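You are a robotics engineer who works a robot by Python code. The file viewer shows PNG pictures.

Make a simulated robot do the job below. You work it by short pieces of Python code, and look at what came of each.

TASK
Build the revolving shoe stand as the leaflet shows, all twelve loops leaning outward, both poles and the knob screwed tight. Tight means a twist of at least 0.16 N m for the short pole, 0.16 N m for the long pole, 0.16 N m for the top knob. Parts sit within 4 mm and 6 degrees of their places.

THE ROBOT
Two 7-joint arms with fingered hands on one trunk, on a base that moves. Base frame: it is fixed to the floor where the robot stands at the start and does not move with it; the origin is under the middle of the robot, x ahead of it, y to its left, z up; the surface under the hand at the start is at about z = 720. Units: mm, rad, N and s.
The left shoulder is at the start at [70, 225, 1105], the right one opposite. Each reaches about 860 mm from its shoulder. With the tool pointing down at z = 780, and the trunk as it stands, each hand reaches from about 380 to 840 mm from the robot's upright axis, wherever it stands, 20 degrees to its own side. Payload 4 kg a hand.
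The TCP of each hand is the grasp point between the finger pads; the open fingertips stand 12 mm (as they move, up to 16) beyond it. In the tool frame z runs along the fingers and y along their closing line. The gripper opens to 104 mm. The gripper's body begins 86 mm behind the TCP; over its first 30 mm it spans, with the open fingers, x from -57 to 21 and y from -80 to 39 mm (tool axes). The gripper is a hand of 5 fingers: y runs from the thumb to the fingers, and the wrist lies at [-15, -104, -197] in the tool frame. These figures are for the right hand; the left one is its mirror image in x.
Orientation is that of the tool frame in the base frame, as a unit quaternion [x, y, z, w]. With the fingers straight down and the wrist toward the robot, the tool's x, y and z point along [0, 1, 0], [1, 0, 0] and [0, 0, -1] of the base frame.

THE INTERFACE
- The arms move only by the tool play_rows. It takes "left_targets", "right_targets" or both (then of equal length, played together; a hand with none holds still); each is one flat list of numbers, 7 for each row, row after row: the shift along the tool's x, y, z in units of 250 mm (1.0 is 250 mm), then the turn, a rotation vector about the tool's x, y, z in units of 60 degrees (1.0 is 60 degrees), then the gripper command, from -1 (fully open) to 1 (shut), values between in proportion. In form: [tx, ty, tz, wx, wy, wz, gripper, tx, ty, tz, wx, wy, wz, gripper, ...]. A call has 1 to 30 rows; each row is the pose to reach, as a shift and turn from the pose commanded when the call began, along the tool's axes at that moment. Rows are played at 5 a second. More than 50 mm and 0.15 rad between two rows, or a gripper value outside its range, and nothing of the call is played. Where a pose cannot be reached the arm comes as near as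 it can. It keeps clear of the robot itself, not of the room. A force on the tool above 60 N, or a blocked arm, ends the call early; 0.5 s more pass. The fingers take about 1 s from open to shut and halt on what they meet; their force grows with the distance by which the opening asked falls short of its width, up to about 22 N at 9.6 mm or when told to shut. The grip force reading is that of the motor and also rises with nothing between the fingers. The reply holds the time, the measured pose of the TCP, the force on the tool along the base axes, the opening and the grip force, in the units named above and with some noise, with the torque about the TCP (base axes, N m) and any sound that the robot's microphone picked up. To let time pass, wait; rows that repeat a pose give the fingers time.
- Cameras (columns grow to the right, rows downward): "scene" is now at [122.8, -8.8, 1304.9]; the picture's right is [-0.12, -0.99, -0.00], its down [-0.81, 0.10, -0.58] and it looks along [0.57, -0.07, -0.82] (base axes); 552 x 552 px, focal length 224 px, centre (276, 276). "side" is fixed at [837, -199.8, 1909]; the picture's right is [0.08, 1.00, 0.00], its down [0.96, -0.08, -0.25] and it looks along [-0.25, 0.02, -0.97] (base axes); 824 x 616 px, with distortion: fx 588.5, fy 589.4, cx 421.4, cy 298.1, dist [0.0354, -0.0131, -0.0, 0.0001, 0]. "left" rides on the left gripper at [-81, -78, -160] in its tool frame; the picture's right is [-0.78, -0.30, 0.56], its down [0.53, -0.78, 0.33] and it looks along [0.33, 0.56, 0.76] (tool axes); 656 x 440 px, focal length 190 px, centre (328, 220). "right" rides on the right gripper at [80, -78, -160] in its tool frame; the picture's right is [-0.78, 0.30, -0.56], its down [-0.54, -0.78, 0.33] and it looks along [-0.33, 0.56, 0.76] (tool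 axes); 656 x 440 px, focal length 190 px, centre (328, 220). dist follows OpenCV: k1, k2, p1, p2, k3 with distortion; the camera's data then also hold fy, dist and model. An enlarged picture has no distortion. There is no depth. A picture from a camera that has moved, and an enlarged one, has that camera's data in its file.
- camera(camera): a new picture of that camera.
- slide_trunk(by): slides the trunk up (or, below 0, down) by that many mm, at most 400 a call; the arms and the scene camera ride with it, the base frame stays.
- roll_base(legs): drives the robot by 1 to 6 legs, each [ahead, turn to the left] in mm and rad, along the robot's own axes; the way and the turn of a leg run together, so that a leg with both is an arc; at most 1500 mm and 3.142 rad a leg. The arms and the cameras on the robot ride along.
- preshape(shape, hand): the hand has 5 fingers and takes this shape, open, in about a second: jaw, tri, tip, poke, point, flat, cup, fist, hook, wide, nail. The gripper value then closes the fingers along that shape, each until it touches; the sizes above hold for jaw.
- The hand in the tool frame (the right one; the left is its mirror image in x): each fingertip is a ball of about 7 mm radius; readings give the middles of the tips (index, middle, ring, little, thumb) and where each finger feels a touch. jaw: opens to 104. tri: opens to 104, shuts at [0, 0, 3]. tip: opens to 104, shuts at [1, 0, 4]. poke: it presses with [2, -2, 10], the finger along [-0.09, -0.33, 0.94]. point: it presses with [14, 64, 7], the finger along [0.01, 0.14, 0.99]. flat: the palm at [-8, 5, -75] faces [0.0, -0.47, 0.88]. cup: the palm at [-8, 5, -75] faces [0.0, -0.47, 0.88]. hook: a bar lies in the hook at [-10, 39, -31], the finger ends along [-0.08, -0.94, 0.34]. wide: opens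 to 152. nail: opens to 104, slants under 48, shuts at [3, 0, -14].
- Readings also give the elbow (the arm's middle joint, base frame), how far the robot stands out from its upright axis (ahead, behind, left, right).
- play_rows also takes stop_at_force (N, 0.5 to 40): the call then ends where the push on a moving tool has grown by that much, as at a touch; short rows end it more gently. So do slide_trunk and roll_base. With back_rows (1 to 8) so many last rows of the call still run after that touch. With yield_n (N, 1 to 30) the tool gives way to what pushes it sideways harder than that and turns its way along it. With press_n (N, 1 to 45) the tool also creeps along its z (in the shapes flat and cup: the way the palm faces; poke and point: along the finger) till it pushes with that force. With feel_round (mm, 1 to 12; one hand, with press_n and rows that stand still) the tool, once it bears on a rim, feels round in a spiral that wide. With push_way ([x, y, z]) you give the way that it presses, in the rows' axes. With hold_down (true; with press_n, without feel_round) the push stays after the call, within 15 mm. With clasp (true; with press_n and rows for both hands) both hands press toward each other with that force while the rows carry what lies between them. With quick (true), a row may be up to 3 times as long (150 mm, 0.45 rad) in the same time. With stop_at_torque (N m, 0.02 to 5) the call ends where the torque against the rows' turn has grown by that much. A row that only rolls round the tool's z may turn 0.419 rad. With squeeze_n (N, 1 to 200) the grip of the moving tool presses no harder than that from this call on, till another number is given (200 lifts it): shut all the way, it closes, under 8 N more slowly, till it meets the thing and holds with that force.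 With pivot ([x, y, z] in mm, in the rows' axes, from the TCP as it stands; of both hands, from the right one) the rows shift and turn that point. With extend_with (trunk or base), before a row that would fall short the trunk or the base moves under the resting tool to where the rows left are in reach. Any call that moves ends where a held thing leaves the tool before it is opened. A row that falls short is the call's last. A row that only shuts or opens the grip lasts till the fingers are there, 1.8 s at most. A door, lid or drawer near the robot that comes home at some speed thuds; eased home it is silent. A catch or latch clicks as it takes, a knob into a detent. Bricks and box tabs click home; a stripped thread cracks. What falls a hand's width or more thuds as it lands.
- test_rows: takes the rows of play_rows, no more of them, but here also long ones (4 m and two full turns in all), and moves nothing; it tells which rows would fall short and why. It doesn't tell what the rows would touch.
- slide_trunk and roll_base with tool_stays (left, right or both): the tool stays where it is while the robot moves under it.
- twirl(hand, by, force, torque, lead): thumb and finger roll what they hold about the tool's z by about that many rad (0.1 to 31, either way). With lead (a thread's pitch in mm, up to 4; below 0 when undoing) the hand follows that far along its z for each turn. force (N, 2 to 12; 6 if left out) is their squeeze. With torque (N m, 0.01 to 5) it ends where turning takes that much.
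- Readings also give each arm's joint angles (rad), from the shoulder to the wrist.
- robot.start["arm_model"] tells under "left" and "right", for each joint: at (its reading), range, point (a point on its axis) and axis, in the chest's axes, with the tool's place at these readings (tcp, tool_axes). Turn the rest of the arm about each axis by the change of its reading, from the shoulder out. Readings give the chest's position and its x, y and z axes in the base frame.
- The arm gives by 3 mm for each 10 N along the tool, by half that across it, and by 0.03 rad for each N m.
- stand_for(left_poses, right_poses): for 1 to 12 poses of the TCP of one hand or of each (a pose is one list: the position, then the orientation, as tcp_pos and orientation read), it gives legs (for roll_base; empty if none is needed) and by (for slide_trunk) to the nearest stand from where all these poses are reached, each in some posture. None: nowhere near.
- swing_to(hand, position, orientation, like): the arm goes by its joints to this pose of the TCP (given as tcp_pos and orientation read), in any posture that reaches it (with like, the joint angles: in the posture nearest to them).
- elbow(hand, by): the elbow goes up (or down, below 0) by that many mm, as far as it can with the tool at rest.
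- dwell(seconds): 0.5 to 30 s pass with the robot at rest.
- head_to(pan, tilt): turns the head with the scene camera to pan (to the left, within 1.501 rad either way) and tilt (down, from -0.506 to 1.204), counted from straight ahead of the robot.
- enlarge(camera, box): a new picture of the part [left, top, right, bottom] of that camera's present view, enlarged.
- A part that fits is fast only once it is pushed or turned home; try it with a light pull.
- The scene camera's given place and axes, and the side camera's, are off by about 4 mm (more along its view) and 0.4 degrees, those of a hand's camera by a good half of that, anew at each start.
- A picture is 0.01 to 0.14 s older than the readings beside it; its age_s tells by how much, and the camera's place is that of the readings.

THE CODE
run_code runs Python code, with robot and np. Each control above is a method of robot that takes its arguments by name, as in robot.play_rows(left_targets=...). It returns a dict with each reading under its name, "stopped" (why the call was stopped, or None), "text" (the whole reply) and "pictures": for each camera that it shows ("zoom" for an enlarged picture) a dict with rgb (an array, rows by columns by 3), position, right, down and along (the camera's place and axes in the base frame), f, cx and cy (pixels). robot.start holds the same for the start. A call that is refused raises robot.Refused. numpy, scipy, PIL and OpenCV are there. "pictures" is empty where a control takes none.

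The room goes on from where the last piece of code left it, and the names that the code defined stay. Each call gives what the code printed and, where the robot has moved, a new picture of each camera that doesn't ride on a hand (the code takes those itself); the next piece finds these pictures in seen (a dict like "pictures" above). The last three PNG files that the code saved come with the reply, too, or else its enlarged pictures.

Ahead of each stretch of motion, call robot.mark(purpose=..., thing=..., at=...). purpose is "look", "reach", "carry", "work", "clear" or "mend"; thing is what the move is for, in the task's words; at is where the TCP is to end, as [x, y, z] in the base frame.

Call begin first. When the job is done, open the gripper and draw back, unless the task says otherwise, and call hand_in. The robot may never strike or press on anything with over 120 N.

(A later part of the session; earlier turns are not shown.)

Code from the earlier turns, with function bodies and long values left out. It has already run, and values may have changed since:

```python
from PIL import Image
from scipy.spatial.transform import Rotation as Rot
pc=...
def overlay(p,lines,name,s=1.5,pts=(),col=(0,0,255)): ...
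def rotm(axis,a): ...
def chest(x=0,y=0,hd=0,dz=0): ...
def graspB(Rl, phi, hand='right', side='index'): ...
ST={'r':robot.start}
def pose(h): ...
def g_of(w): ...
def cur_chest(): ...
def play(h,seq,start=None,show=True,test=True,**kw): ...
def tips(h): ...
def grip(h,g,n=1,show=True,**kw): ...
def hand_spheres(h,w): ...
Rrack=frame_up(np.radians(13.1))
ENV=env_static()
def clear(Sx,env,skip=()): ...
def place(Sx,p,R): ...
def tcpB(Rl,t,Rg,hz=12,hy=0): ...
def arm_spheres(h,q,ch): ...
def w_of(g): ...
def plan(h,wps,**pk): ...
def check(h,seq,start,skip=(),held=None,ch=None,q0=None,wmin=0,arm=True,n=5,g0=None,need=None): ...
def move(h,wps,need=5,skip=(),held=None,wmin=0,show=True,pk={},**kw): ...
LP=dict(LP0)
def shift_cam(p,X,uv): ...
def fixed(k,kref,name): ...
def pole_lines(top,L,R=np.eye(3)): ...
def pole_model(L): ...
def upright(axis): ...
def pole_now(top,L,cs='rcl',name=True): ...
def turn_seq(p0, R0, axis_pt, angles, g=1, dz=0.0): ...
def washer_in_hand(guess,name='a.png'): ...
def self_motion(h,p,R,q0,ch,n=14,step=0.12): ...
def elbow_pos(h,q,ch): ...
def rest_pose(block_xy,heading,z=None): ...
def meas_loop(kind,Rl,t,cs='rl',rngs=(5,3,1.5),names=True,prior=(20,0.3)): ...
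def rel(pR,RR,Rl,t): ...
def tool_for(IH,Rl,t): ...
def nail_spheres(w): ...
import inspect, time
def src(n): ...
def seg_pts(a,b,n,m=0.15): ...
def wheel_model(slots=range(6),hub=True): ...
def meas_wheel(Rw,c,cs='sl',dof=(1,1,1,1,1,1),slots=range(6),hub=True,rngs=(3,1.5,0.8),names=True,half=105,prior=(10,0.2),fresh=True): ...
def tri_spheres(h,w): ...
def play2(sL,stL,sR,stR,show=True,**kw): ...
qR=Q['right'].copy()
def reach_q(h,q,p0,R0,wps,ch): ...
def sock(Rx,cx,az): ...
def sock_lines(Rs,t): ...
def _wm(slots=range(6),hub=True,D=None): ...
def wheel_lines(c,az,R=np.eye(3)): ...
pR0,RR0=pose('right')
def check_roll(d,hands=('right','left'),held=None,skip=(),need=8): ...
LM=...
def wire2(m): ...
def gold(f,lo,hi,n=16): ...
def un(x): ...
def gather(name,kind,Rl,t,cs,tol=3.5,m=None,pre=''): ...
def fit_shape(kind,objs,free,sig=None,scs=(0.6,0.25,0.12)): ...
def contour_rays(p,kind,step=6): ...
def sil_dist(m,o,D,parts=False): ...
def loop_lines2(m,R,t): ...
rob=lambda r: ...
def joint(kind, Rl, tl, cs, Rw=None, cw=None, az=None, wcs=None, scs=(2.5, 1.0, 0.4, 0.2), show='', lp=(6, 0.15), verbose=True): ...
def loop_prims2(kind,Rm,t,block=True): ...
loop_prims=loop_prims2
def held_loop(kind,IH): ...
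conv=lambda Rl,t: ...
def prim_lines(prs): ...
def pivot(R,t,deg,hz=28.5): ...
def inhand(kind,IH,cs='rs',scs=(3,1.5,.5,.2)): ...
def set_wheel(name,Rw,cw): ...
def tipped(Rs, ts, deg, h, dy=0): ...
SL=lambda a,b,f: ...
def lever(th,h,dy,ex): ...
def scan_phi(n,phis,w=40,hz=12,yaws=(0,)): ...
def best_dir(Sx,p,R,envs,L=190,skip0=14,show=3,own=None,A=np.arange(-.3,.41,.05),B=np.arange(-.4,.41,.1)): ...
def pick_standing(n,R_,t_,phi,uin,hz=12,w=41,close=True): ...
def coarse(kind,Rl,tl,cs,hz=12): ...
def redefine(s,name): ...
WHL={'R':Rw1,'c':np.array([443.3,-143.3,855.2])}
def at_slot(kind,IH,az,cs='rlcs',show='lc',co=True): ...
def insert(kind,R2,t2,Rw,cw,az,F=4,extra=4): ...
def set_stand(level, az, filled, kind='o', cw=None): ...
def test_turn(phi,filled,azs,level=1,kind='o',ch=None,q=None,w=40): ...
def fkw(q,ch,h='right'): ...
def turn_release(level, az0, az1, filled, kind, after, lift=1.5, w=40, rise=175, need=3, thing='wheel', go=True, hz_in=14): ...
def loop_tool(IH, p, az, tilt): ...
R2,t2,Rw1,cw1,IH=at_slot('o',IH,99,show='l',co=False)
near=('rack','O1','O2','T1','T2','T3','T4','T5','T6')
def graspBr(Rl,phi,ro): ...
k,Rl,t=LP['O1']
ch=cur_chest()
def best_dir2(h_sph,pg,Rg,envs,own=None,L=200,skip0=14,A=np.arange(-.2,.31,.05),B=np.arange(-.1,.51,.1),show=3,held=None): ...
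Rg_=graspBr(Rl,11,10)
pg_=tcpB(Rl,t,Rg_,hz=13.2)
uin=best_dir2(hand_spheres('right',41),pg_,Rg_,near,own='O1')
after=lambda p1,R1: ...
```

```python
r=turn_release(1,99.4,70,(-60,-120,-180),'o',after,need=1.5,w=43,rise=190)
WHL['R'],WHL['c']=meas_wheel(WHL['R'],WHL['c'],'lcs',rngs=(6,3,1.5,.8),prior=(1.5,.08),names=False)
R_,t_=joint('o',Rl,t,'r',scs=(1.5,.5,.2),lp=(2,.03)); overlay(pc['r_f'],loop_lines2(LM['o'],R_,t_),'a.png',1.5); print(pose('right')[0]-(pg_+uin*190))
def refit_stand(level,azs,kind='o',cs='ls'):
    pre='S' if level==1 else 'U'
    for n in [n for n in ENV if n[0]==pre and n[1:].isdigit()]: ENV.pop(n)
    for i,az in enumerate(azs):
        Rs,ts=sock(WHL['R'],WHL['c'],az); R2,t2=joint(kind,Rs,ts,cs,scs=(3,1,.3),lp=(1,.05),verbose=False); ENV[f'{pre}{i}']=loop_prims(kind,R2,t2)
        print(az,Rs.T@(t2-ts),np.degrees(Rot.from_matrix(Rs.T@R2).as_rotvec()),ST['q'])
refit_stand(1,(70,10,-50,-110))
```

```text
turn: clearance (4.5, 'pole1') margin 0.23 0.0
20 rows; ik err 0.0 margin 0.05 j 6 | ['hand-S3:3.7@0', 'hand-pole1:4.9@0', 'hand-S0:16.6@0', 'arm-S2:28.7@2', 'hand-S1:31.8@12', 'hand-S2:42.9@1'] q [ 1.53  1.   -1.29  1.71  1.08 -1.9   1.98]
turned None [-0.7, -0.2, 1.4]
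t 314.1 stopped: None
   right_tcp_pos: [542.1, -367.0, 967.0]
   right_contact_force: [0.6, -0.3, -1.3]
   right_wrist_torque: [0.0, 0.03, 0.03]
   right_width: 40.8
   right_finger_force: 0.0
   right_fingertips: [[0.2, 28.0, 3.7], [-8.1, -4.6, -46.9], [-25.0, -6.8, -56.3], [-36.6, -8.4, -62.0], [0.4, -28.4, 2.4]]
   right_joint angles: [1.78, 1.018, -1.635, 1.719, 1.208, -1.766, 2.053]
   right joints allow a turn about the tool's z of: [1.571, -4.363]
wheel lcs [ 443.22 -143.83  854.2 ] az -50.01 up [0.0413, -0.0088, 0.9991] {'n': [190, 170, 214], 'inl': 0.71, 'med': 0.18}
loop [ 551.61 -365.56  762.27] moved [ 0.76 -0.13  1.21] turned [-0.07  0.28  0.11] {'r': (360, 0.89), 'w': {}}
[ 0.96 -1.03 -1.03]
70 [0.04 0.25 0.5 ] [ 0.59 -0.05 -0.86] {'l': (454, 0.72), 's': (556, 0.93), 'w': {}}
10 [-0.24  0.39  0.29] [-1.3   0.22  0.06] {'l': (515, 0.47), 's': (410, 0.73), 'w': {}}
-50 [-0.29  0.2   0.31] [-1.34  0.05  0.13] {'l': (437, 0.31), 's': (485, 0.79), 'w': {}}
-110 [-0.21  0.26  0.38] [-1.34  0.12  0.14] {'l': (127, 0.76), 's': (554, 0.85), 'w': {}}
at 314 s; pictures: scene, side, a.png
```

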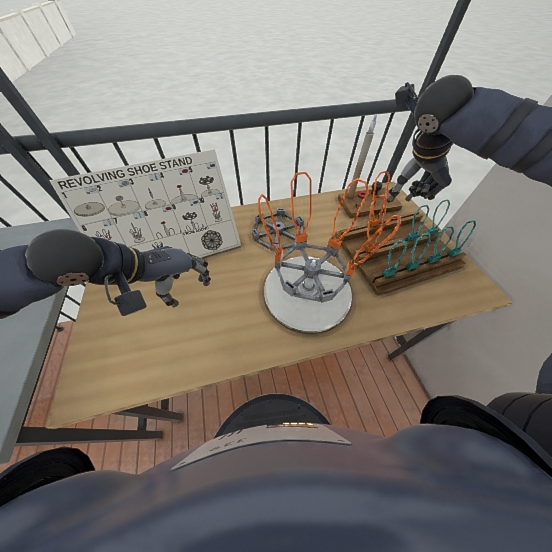

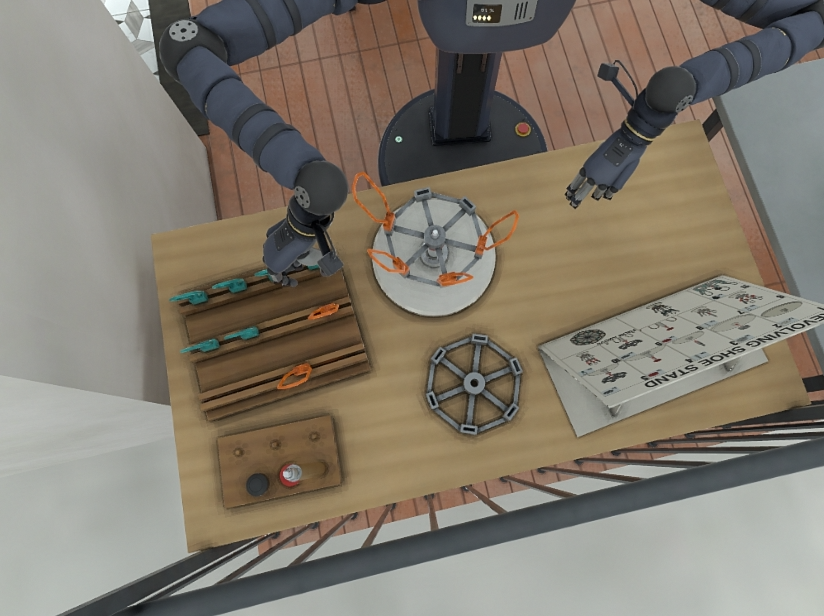

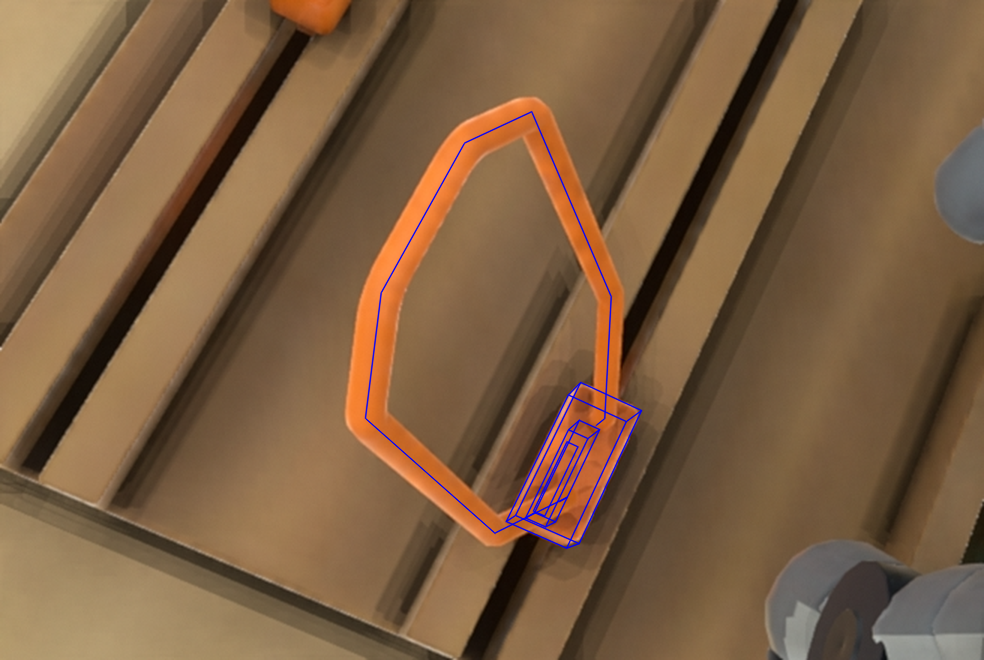

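```python
def pick_standing(n,R_,t_,phi,uin,ro=0,hz=12,w=41,need=1.5,hy=0.3):
    kind=LP[n][0]; Rg_=graspBr(R_,phi,ro); pg_=tcpB(R_,t_,Rg_,hz=hz,hy=hy); p0,R0=pose('right'); L=(p0-pg_)@uin
    seq,s0=plan('right',[(pg_+uin*(L*0.7),Rg_,g_of(w)),(pg_,None,None)],step=36,ease=(2,4)); check('right',seq,s0,skip=(n,'rack'),need=need,n=6)
    r=play('right',seq,s0,show=False); print(r['stopped'],r['right_contact_force'],r.get('right_touch'),'off',pose('right')[0]-pg_)
    R2,t2=joint(kind,R_,t_,'r',scs=(1.5,.5,.2),lp=(3,.03),show='r'); ok=ST['q']['r'][1]>0.6
    if not ok: R2,t2=R_,t_
    f=(tips('right')[[0,4]]-t2)@R2; print('fingers in loop frame',f.round(1).tolist(),'camera ok',ok); mid=f.mean(0)
    if abs(mid[1])<2.8 and 9<mid[2]<15.5 and abs(mid[0])<3:
        r=grip('right',1,squeeze_n=14,show=False); print('grip',r['right_width'],r['right_finger_force'],r.get('right_touch'))
        if ok: R2,t2=joint(kind,*coarse(kind,R2,t2,'r',A=np.arange(-4,4.1,1.),B=np.arange(-2,ro+2.1,1.)),'r',scs=(1.5,.6,.2),lp=(3,.05),show='r')
        IH=rel(*pose('right'),R2,t2); print('fingers',((tips('right')[[0,4]]-t2)@R2).round(1).tolist()); return R2,t2,IH
    print('NOT CLOSED'); return R2,t2,None
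s_=inspect.getsource(coarse).replace("hz=12):","hz=12,A=np.arange(-8,6.1,1.),B=(-1.5,0,1.5)):").replace("np.arange(-10,8.1,1.)","A").replace("in(-1.5,0,1.5):","in B:"); redefine(s_,'co')
robot.mark(purpose='reach',thing='orange loop',at=pg_.tolist())
R2,t2,IH=pick_standing('O1',R_,t_,11,uin,ro=10,hz=13.2)
```

```text
9 rows; ik err 0.0 margin 0.25 j 6 | ['hand-T1:5.8@6', 'hand-S2:10.8@6', 'arm-S2:13.6@6', 'hand-T2:18.1@6', 'arm-S3:19.6@8', 'hand-S3:31.9@6'] q [ 1.46  0.96 -1.77  1.63  1.01 -1.42  2.21]
None [0.6, 0.2, -0.5] None off [-0.32  0.91 -1.64]
loop [ 551.47 -362.69  761.96] moved [-0.14  2.86 -0.31] turned [0.12 0.13 0.2 ] {'r': (357, 0.52), 'w': {}}
fingers in loop frame [[26.6, -0.1, 6.5], [-28.7, 0.0, 17.5]] camera ok False
grip 25.6 13.7 [[-0.1, 15.4, 5.1], None, None, None, [1.4, -17.4, 1.9]]
fingers [[18.1, -0.0, 8.1], [-22.1, -0.7, 16.1]]
at 318 s; pictures: scene, side, a.png
```

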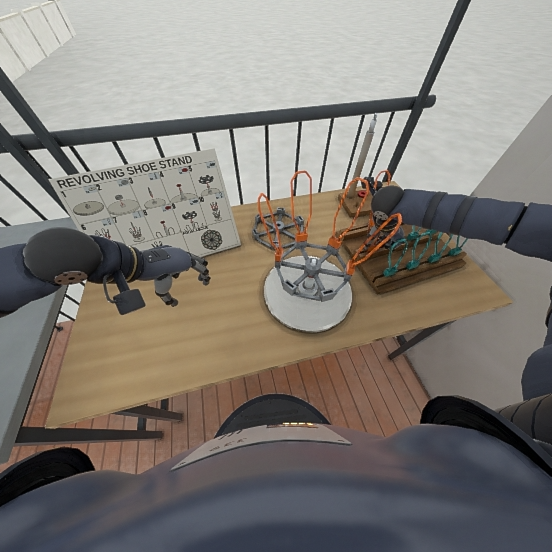

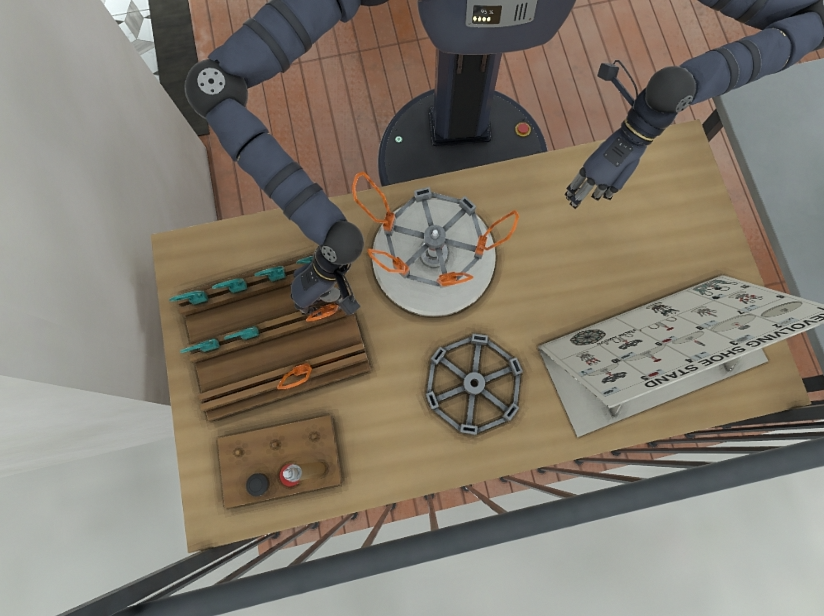

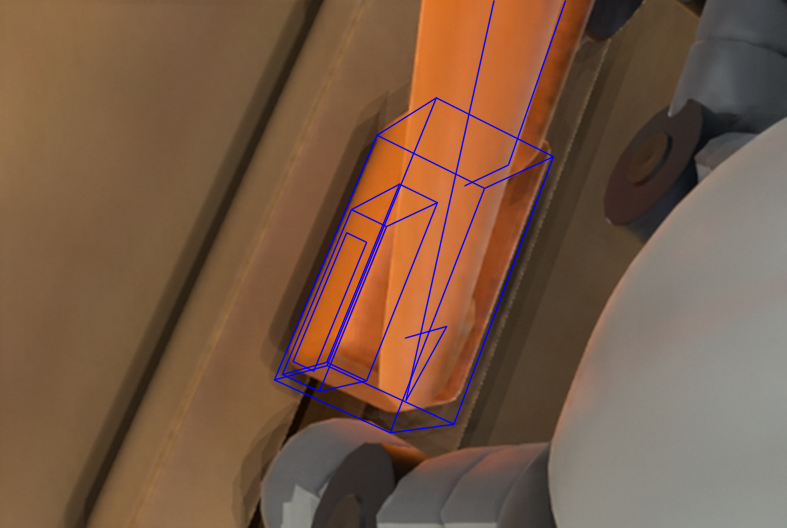

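```python
import inspect
names=['look','overlay','fit_rigid','meas_wheel','joint','coarse','at_slot','inhand','pivot','refit_stand','pose','tips','down','tilt_y','rotm','frame_up','SL','g_of','path','plan','play','play2','move','check','check_roll','roll','grip','turn_seq','sim','reach_q','fkw','chest','cur_chest','margin','rel','tool_for','held_loop','loop_tool','slot_pose','graspB','graspBr','tcpB','scan_phi','best_dir2','pick_standing','insert','turn_release','set_stand','set_wheel','test_turn','redefine','clear','place','hand_spheres','arm_spheres','loop_prims','wheel_prims','pole_prims','sock','pole_now','pole_model','cyl_model','wm','washer_in_hand','standm2']
print(list(ENV.keys()))
print(pose('right'))
print(IH, R2,t2, uin)
```

```text
look (k, X, half=20, name=None)
overlay (p, lines, name, s=1.5, pts=(), col=(0, 0, 255))
fit_rigid (pics, model, R0, t0, dof=(1, 1, 1, 0, 0, 0), rngs=(4, 2, 1), prior=(10, 0.2), minc=6)
meas_wheel (Rw, c, cs='sl', dof=(1, 1, 1, 1, 1, 1), slots=range(0, 6), hub=True, rngs=(3, 1.5, 0.8), names=True, half=105, prior=(10, 0.2), fresh=True)
joint (kind, Rl, tl, cs, Rw=None, cw=None, az=None, wcs=None, scs=(2.5, 1.0, 0.4, 0.2), show='', lp=(6, 0.15), verbose=True)
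coarse (kind, Rl, tl, cs, hz=12, A=array([-8., -7., -6., -5., -4., -3., -2., -1.,  0.,  1.,  2.,  3.,  4.,  5.,  6.]), B=(-1.5, 0, 1.5))
at_slot (kind, IH, az, cs='rlcs', show='lc', co=True)
inhand (kind, IH, cs='rs', scs=(3, 1.5, 0.5, 0.2))
pivot (R, t, deg, hz=28.5)
refit_stand (level, azs, kind='o', cs='ls')
pose (h)
tips (h)
down (yaw)
tilt_y (R, deg)
rotm (axis, a)
frame_up (yaw)
SL (a, b, f)
g_of (w)
path (p0, R0, g0, wps, step=42, rstep=0.135, ease=(2, 3), blend=35)
plan (h, wps, **pk)
play (h, seq, start=None, show=True, test=True, **kw)
play2 (sL, stL, sR, stR, show=True, **kw)
check (h, seq, start, skip=(), held=None, ch=None, q0=None, wmin=0, arm=True, n=5, g0=None, need=None)
check_roll (d, hands=('right', 'left'), held=None, skip=(), need=8)
roll (d, turn=0.0, **kw)
grip (h, g, n=1, show=True, **kw)
turn_seq (p0, R0, axis_pt, angles, g=1, dz=0.0)
sim (h, seq, q0=None, ch=None, center=0.0)
reach_q (h, q, p0, R0, wps, ch)
fkw (q, ch, h='right')
chest (x=0, y=0, hd=0, dz=0)
cur_chest ()
margin (h, q)
rel (pR, RR, Rl, t)
tool_for (IH, Rl, t)
held_loop (kind, IH)
loop_tool (IH, p, az, tilt)
slot_pose (zw, az)
graspB (Rl, phi, hand='right', side='index')
graspBr (Rl, phi, ro)
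tcpB (Rl, t, Rg, hz=12, hy=0)
scan_phi (n, phis, w=40, hz=12, yaws=(0,))
best_dir2 (h_sph, pg, Rg, envs, own=None, L=200, skip0=14, A=array([-0.2 , -0.15, -0.1 , -0.05, -0.  ,  0.05,  0.1 ,  0.15,  0.2 ,  0.25,  0.3 ]), B=array([-0.1,  0. ,  0.1,  0.2,  0.3,  0.4,  0.5]), show=3, held=None)
pick_standing (n, R_, t_, phi, uin, ro=0, hz=12, w=41, need=1.5, hy=0.3)
insert (kind, R2, t2, Rw, cw, az, F=4, extra=4)
turn_release (level, az0, az1, filled, kind, after, lift=1.5, w=40, rise=175, need=3, thing='wheel', go=True, hz_in=14)
set_stand (level, az, filled, kind='o', cw=None)
set_wheel (name, Rw, cw)
test_turn (phi, filled, azs, level=1, kind='o', ch=None, q=None, w=40)
redefine (s, name)
clear (Sx, env, skip=())
place (Sx, p, R)
hand_spheres (h, w)
arm_spheres (h, q, ch)
loop_prims (kind, Rm, t, block=True)
wheel_prims (c, az)
pole_prims (top, L)
sock (Rx, cx, az)
pole_now (top, L, cs='rcl', name=True)
pole_model (L)
cyl_model (sils=(), rims=(), full=())
wm (p, R, t)
washer_in_hand (guess, name='a.png')
standm2 (p, R, t)
['table', 'wall', 'rail', 'rack', 'board', 'leaflet', 'long', 'knob', 'pegs', 'wheelA', 'base', 'O2', 'T1', 'O1', 'T2', 'T3', 'T4', 'T5', 'T6', 'pole1', 'wheel1', 'S0', 'S1', 'S2', 'S3']
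(array([ 551.15, -365.38,  777.33]), array([[ 0.97,  0.21,  0.1 ],
       [ 0.19, -0.96,  0.2 ],
       [ 0.14, -0.17, -0.97]]))
(array([[ 0.03,  0.98,  0.18],
       [ 0.99, -0.  , -0.17],
       [-0.17,  0.19, -0.97]]), array([-1.68,  2.89, 14.69])) [[ 0.22  0.97  0.04]
 [-0.97  0.22  0.01]
 [-0.   -0.04  1.  ]] [ 551.61 -365.56  762.27] [-0.05 -0.01  1.  ]
at 318 s; pictures: none, as the robot has not moved
```

```python
for c,n in (('scene','a'),('side','b'),('right','c')):
    Image.fromarray(robot.camera(camera=c)['pictures'][c]['rgb']).resize((1000,int(1000*{'scene':1,'side':616/824,'right':440/656}[c]))).save(n+'.png')
ENV.pop('O1',None)
p0,R0=pose('right'); Rs,ts=sock(WHL['R'],WHL['c'],130); p1,R1=tool_for(IH,Rs,ts+Rs@[0,0,33]); print(p0,p1,R1, np.degrees(np.arctan2(Rs[1,1],Rs[0,1])))
print(cur_chest(), Rrack)
```

```text
[ 551.15 -365.38  777.33] [387.85 -76.36 905.16] [[-0.6   0.75 -0.29]
 [ 0.77  0.63  0.04]
 [ 0.21 -0.2  -0.96]] 129.98932458289872
(array([ -22.8,   -0.3, 1100.7]), array([[ 1.  , -0.01,  0.  ],
       [ 0.01,  1.  ,  0.  ],
       [-0.  ,  0.  ,  1.  ]])) [[ 0.23  0.97  0.  ]
 [-0.97  0.23  0.  ]
 [ 0.    0.    1.  ]]
at 318 s; pictures: a.png, b.png, c.png
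```

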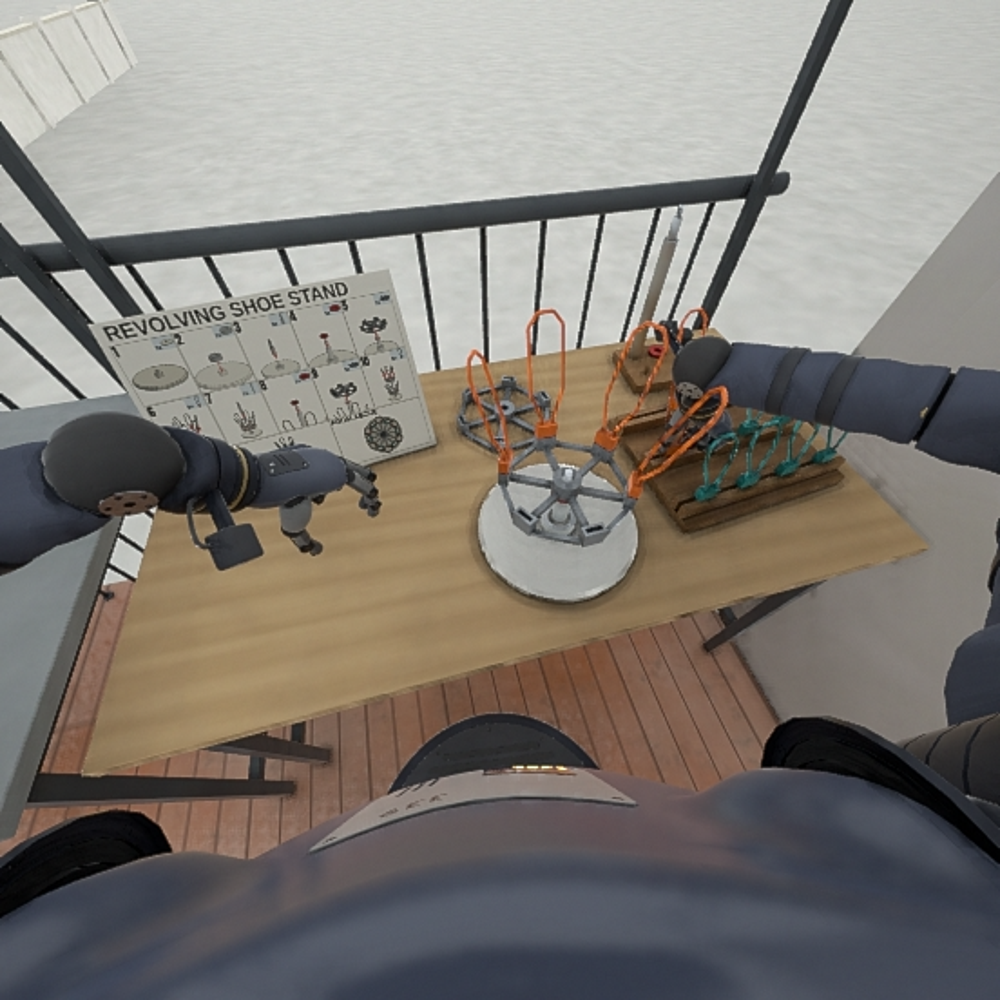

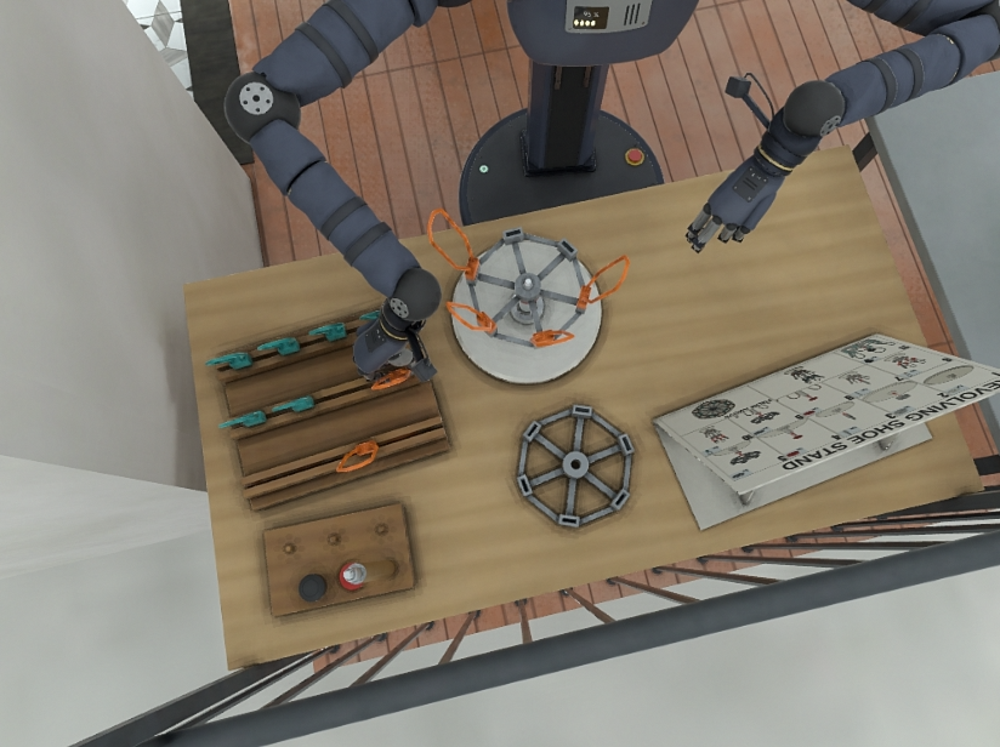

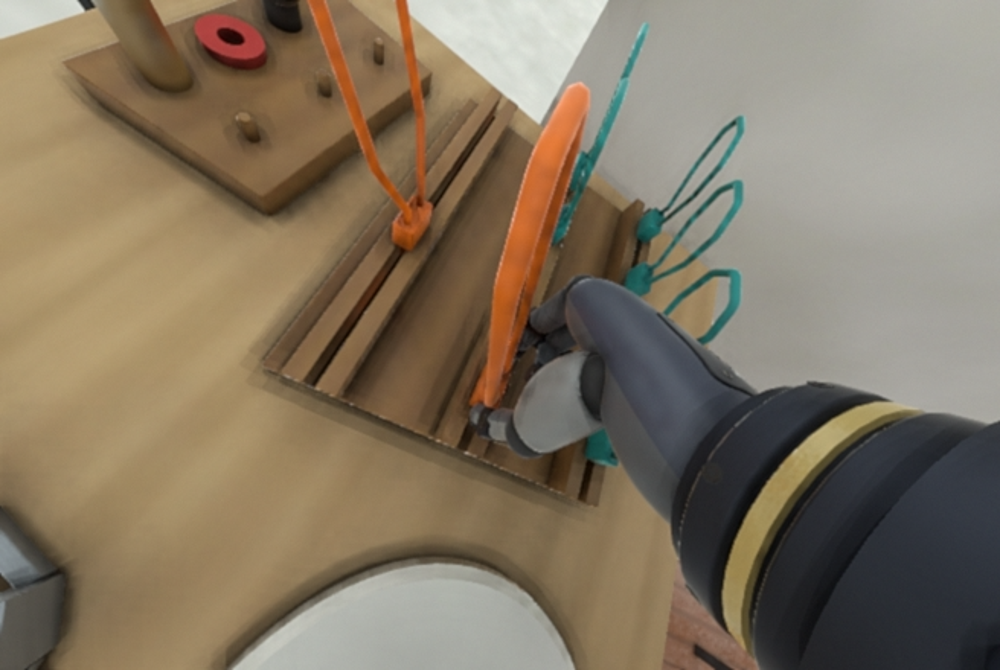

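```python
H=held_loop('o',IH)
p1,R1=tool_for(IH,Rs,ts+Rs@[0,0,42])
for zt,mid in ((1075,(430,-215)),(1075,(400,-200)),(1085,(440,-200))):
  for f0,f1 in ((0.1,0.65),(0.0,0.5),(0.25,0.8)):
    wps=[(p0+[0,0,32],None,None),(p0+uin*200,R0,None),(np.r_[(p0+uin*200)[:2]+[-10,15],zt-15],SL(R0,R1,f0),None),(np.r_[mid,zt],SL(R0,R1,f1),None),(np.r_[p1[:2]+[0,-8],1030],R1,None),(p1,R1,None)]
    seq,s0=plan('right',wps); print(zt,mid,f0,f1,end=' '); check('right',seq,s0,skip=('rack',),held=H,n=6)
```

```text
1075 (430, -215) 0.1 0.65 26 rows; ik err 0.0 margin 0.16 j 6 | ['hand-T1:6.4@0', 'hand-S2:8.9@0', 'arm-S2:11.6@0', 'arm-S3:18.8@0', 'hand-T2:19.3@0', 'held-wheel1:22.4@25'] q [ 1.58  0.85 -1.51  2.17  1.49 -1.15  0.74]
1075 (430, -215) 0.0 0.5 28 rows; ik err 0.0 margin 0.08 j 6 | ['hand-T1:6.4@0', 'hand-S2:8.9@0', 'arm-S2:11.6@0', 'arm-S3:18.8@0', 'hand-T2:19.3@0', 'held-wheel1:22.4@27'] q [ 1.55  0.85 -1.48  2.17  1.48 -1.16  0.74]
1075 (430, -215) 0.25 0.8 26 rows; ik err 0.0 margin 0.23 j 6 | ['hand-T1:6.4@0', 'hand-S2:8.9@0', 'arm-S2:11.6@0', 'arm-S3:18.8@0', 'hand-T2:19.3@0', 'held-wheel1:22.4@25'] q [ 1.61  0.85 -1.54  2.17  1.49 -1.13  0.75]
1075 (400, -200) 0.1 0.65 26 rows; ik err 0.0 margin 0.16 j 6 | ['hand-T1:6.4@0', 'hand-S2:8.9@0', 'arm-S2:11.6@0', 'arm-S3:18.8@0', 'hand-T2:19.3@0', 'held-wheel1:22.4@25'] q [ 1.58  0.85 -1.51  2.17  1.49 -1.15  0.74]
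1075 (400, -200) 0.0 0.5 28 rows; ik err 0.0 margin 0.08 j 6 | ['hand-T1:6.4@0', 'hand-S2:8.9@0', 'arm-S2:11.6@0', 'arm-S3:18.8@0', 'hand-T2:19.3@0', 'held-wheel1:22.4@27'] q [ 1.55  0.85 -1.47  2.17  1.48 -1.17  0.74]
1075 (400, -200) 0.25 0.8 26 rows; ik err 0.0 margin 0.24 j 6 | ['hand-T1:6.4@0', 'hand-S2:8.9@0', 'arm-S2:11.6@0', 'arm-S3:18.8@0', 'hand-T2:19.3@0', 'held-wheel1:22.4@25'] q [ 1.61  0.85 -1.54  2.17  1.49 -1.13  0.74]
1085 (440, -200) 0.1 0.65 27 rows; ik err 0.0 margin 0.15 j 6 | ['hand-T1:6.4@0', 'hand-S2:8.9@0', 'arm-S2:11.6@0', 'arm-S3:18.8@0', 'hand-T2:19.3@0', 'held-wheel1:22.4@26'] q [ 1.57  0.85 -1.5   2.17  1.48 -1.16  0.74]
1085 (440, -200) 0.0 0.5 28 rows; ik err 0.0 margin 0.06 j 6 | ['hand-T1:6.4@0', 'hand-S2:8.9@0', 'arm-S2:11.6@0', 'arm-S3:18.8@0', 'hand-T2:19.3@0', 'held-wheel1:22.4@27'] q [ 1.54  0.85 -1.47  2.17  1.47 -1.17  0.74]
1085 (440, -200) 0.25 0.8 26 rows; ik err 0.0 margin 0.23 j 6 | ['hand-T1:6.4@0', 'hand-S2:8.9@0', 'arm-S2:11.6@0', 'arm-S3:18.8@0', 'hand-T2:19.3@0', 'held-wheel1:22.4@25'] q [ 1.59  0.85 -1.53  2.17  1.49 -1.14  0.74]
at 318 s; pictures: none, as the robot has not moved
```

```python
zt,mid,f0,f1=1075,(430,-215),0.25,0.8
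wps=[(p0+[0,0,32],None,None),(p0+uin*200,R0,None),(np.r_[(p0+uin*200)[:2]+[-10,15],zt-15],SL(R0,R1,f0),None),(np.r_[mid,zt],SL(R0,R1,f1),None),(np.r_[p1[:2]+[0,-8],1030],R1,None),(p1+[0,0,10],R1,None)]
robot.mark(purpose='carry',thing='orange loop',at=p1.tolist())
r=move('right',wps,need=5,skip=('rack',),held=H,pk=dict(ease=(3,3)))
pR,RR=pose('right'); R,t=coarse('o',RR@IH[0],pR+RR@IH[1],'rlcs',B=np.arange(-3,12.1,1.5)); IH=rel(pR,RR,R,t)
R2,t2,Rw,cw,IH=at_slot('o',IH,130,co=False,show='lcr')
```

```text
27 rows; ik err 0.0 margin 0.23 j 6 | ['hand-T1:6.4@0', 'hand-S2:8.9@1', 'arm-S2:11.7@1', 'arm-S3:18.7@0', 'hand-T2:19.3@0'] q [ 1.62  0.85 -1.53  2.17  1.52 -1.14  0.74]
t 323.5 stopped: None
   right_tcp_pos: [385.8, -75.4, 927.7]
   right_contact_force: [-0.2, -0.7, -1.0]
   right_wrist_torque: [-0.01, -0.02, -0.03]
   right_width: 25.9
   right_finger_force: 14.0
   right_fingertips: [[0.4, 19.3, 3.8], [-8.3, -3.1, -57.8], [-24.8, -3.4, -65.1], [-36.7, -4.9, -70.3], [-0.2, -21.6, 2.7]]
   right_touch: [[-0.2, 14.5, 5.0], -, -, -, [1.1, -16.7, 2.1]]
   right_joint angles: [1.625, 0.853, -1.52, 2.178, 1.525, -1.147, 0.744]
   right joints allow a turn about the tool's z of: [2.967, -3.491]
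coarse [(np.float64(4.69), np.float64(-2.0), np.float64(3.0)), (np.float64(4.71), np.float64(-3.0), np.float64(1.5)), (np.float64(4.82), np.float64(-1.0), np.float64(3.0))]
wheel lcs [ 443.18 -143.85  854.05] az -50.05 up [0.0419, -0.0082, 0.9991] {'n': [182, 161, 175], 'inl': 0.65, 'med': 0.26}
loop [382.9  -75.87 911.25] moved [-0.96 -0.31 -1.49] turned [-0.53 -0.07 -0.57] {'r': (353, 0.69), 'l': (246, 0.53), 'c': (547, 0.71), 's': (213, 0.93), 'w': {'l': 0.69, 'c': 0.74, 's': 0.75}}
wheel [ 443.03 -142.97  854.69] up [0.038, -0.007, 0.999] slot az 129.9 | tongue tip in slot [-5.53  0.79 31.79] block [-4.45  1.7  53.75] rot [-2.36  2.82 -0.3 ]
at 324 s; pictures: scene, side, a.png, b.png, c.png
```

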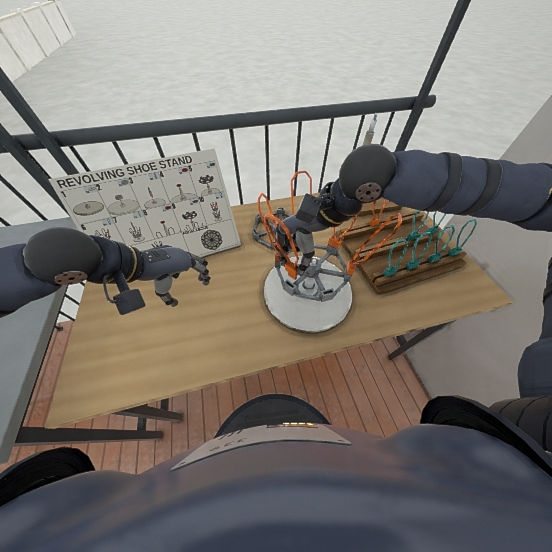

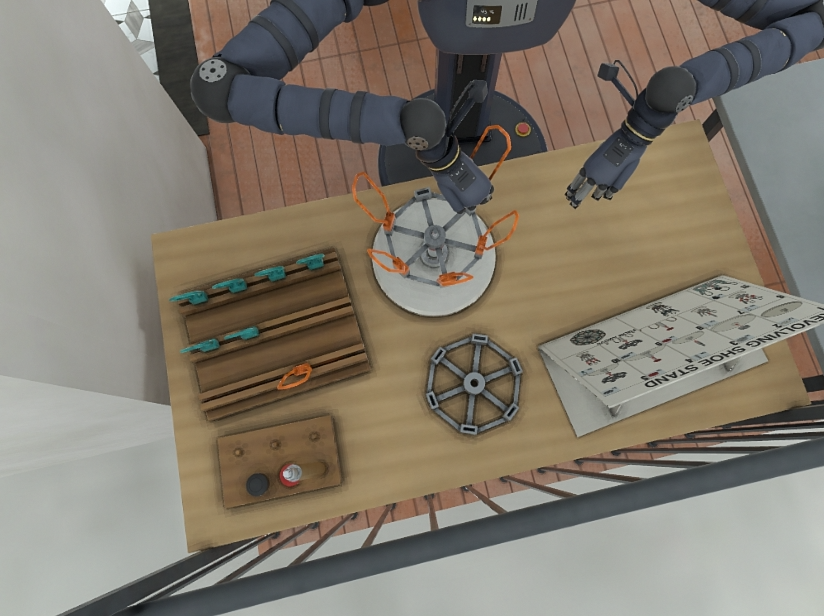

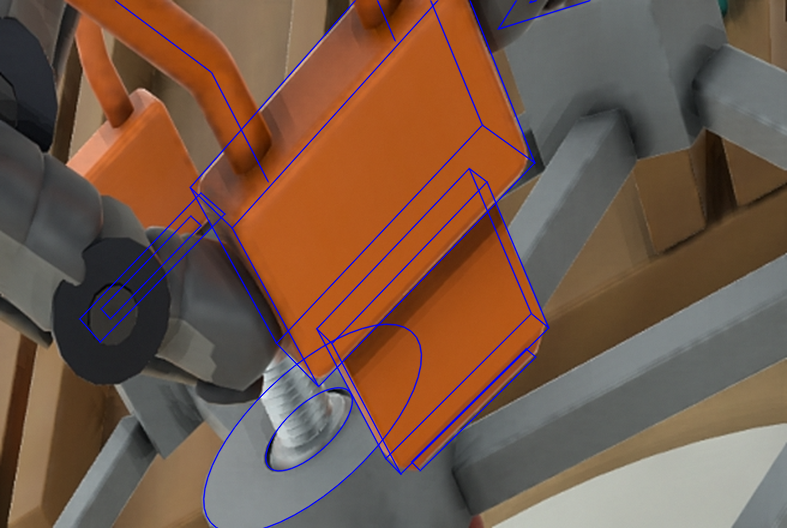

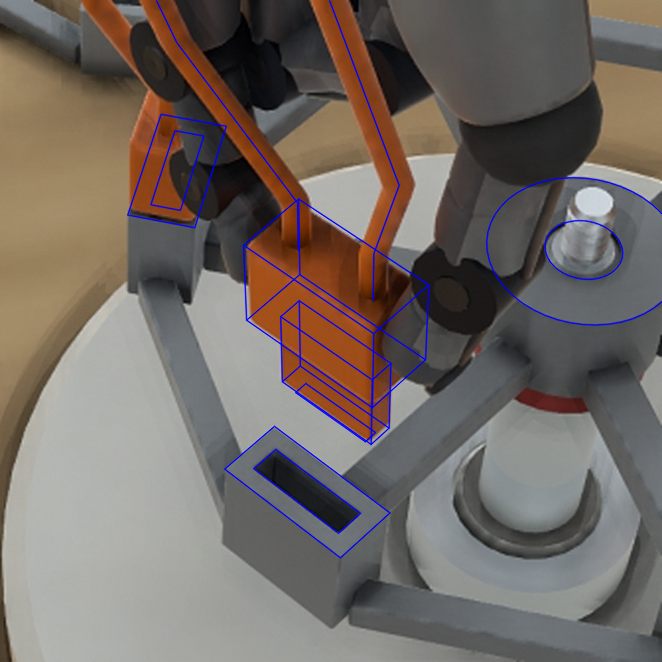

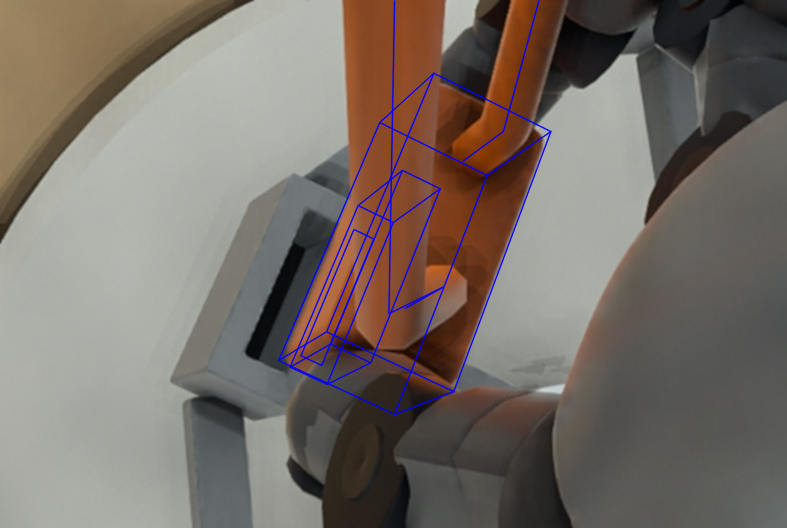

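```python
Rs,ts=sock(Rw,cw,130); p1,R1=tool_for(IH,Rs,ts+Rs@[0,0,28.5]); H=held_loop('o',IH)
r=move('right',[(p1+[0,0,5],R1,None),(p1,R1,None)],need=3,held=H,show=False,pk=dict(step=14,ease=(1,2)))
R2,t2,Rw,cw,IH=at_slot('o',IH,130,co=False,show='lc')
```

```text
4 rows; ik err 0.0 margin 0.32 j 4 | ['held-wheel1:9.1@3', 'hand-S0:27.7@3', 'hand-wheel1:35.7@3', 'arm-S3:42.8@3', 'held-S0:59.6@3'] q [ 1.55  0.89 -1.54  2.19  1.46 -1.04  0.72]
wheel lcs [ 443.22 -143.88  854.37] az -49.96 up [0.0373, -0.0091, 0.9993] {'n': [156, 153, 170], 'inl': 0.66, 'med': 0.28}
loop [386.64 -74.94 884.56] moved [ 0.34  0.11 -0.19] turned [-0.07  0.05  0.11] {'r': (355, 0.69), 'l': (218, 0.64), 'c': (489, 0.76), 's': (246, 0.96), 'w': {'l': 0.73, 'c': 0.64, 's': 0.74}}
wheel [ 442.2  -143.22  854.02] up [0.037, -0.008, 0.999] slot az 129.9 | tongue tip in slot [ 0.54 -1.08  5.93] block [ 0.5  -1.11 27.93] rot [ 0.08 -0.09 -0.03]
at 325 s; pictures: scene, side, a.png, b.png
```

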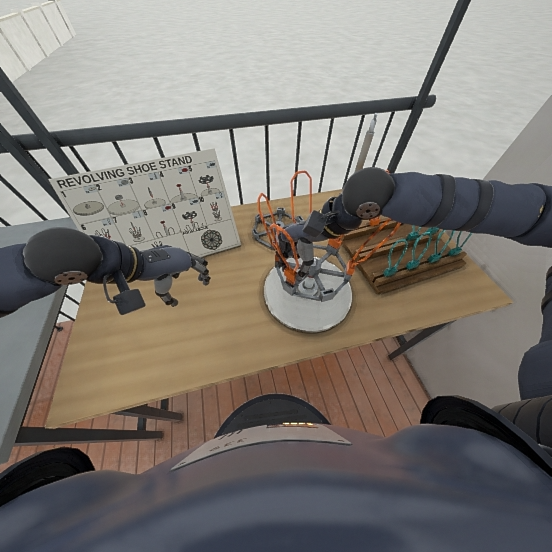

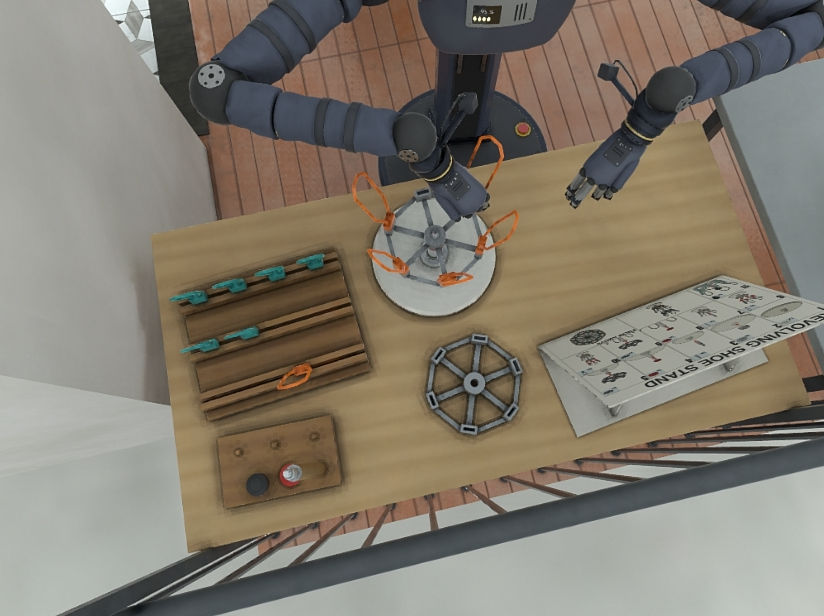

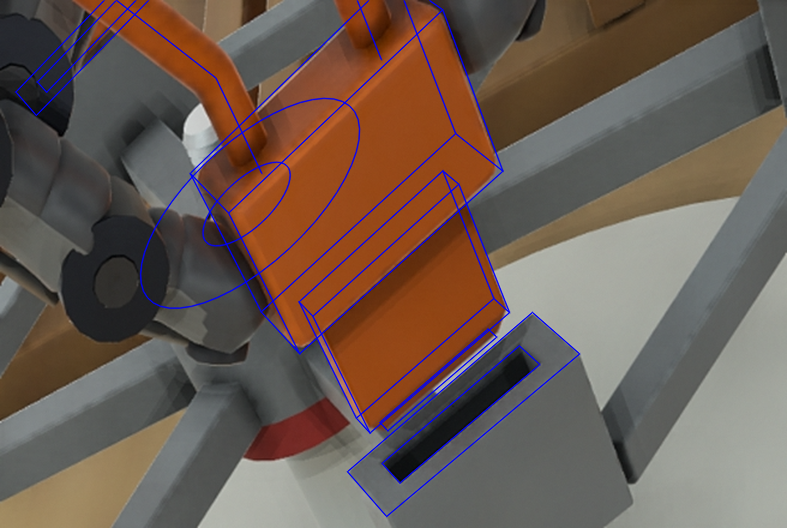

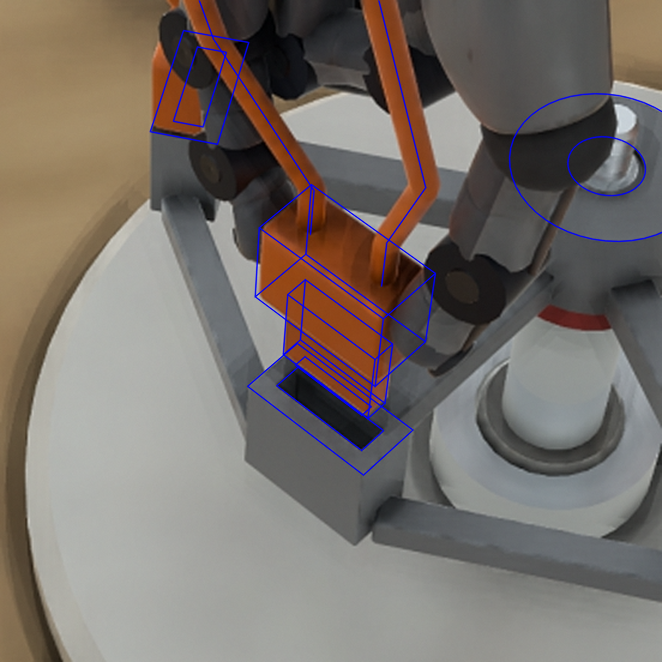

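```python
robot.mark(purpose='work',thing='orange loop',at=tool_for(IH,*sock(Rw,cw,130))[0].tolist())
IH,r=insert('o',R2,t2,Rw,cw,130,F=3,extra=6)
R2,t2,Rw,cw,IH=at_slot('o',IH,130,co=True,show='lc')
```

```text
t 327.7 stopped in row 10 (right hand): the force on the tool changed by as much as was asked; the commanded pose now lies on the row's line, as far along as the tool got [-0.5, 0.0, 1.4] 25.1 []
wheel lcs [ 442.76 -143.35  854.05] az -50.11 up [0.0071, 0.0231, 0.9997] {'n': [123, 118, 159], 'inl': 0.54, 'med': 0.34}
coarse [(np.float64(3.08), np.float64(-1.0), 0), (np.float64(3.97), np.float64(-2.0), 0), (np.float64(4.54), np.float64(-3.0), 0)]
loop [384.71 -74.63 853.33] moved [-0.2  -0.04  0.14] turned [-0.09  0.02 -0.15] {'r': (361, 0.71), 'l': (258, 0.67), 'c': (449, 0.75), 's': (254, 0.95), 'w': {'l': 0.58, 'c': 0.51, 's': 0.6}}
wheel [ 442.63 -143.71  855.22] up [0.002, 0.022, 1.0] slot az 129.8 | tongue tip in slot [ -0.46   0.76 -22.48] block [-0.32  0.17 -0.48] rot [1.54 0.35 0.09]
at 328 s; pictures: scene, side, a.png, b.png
```

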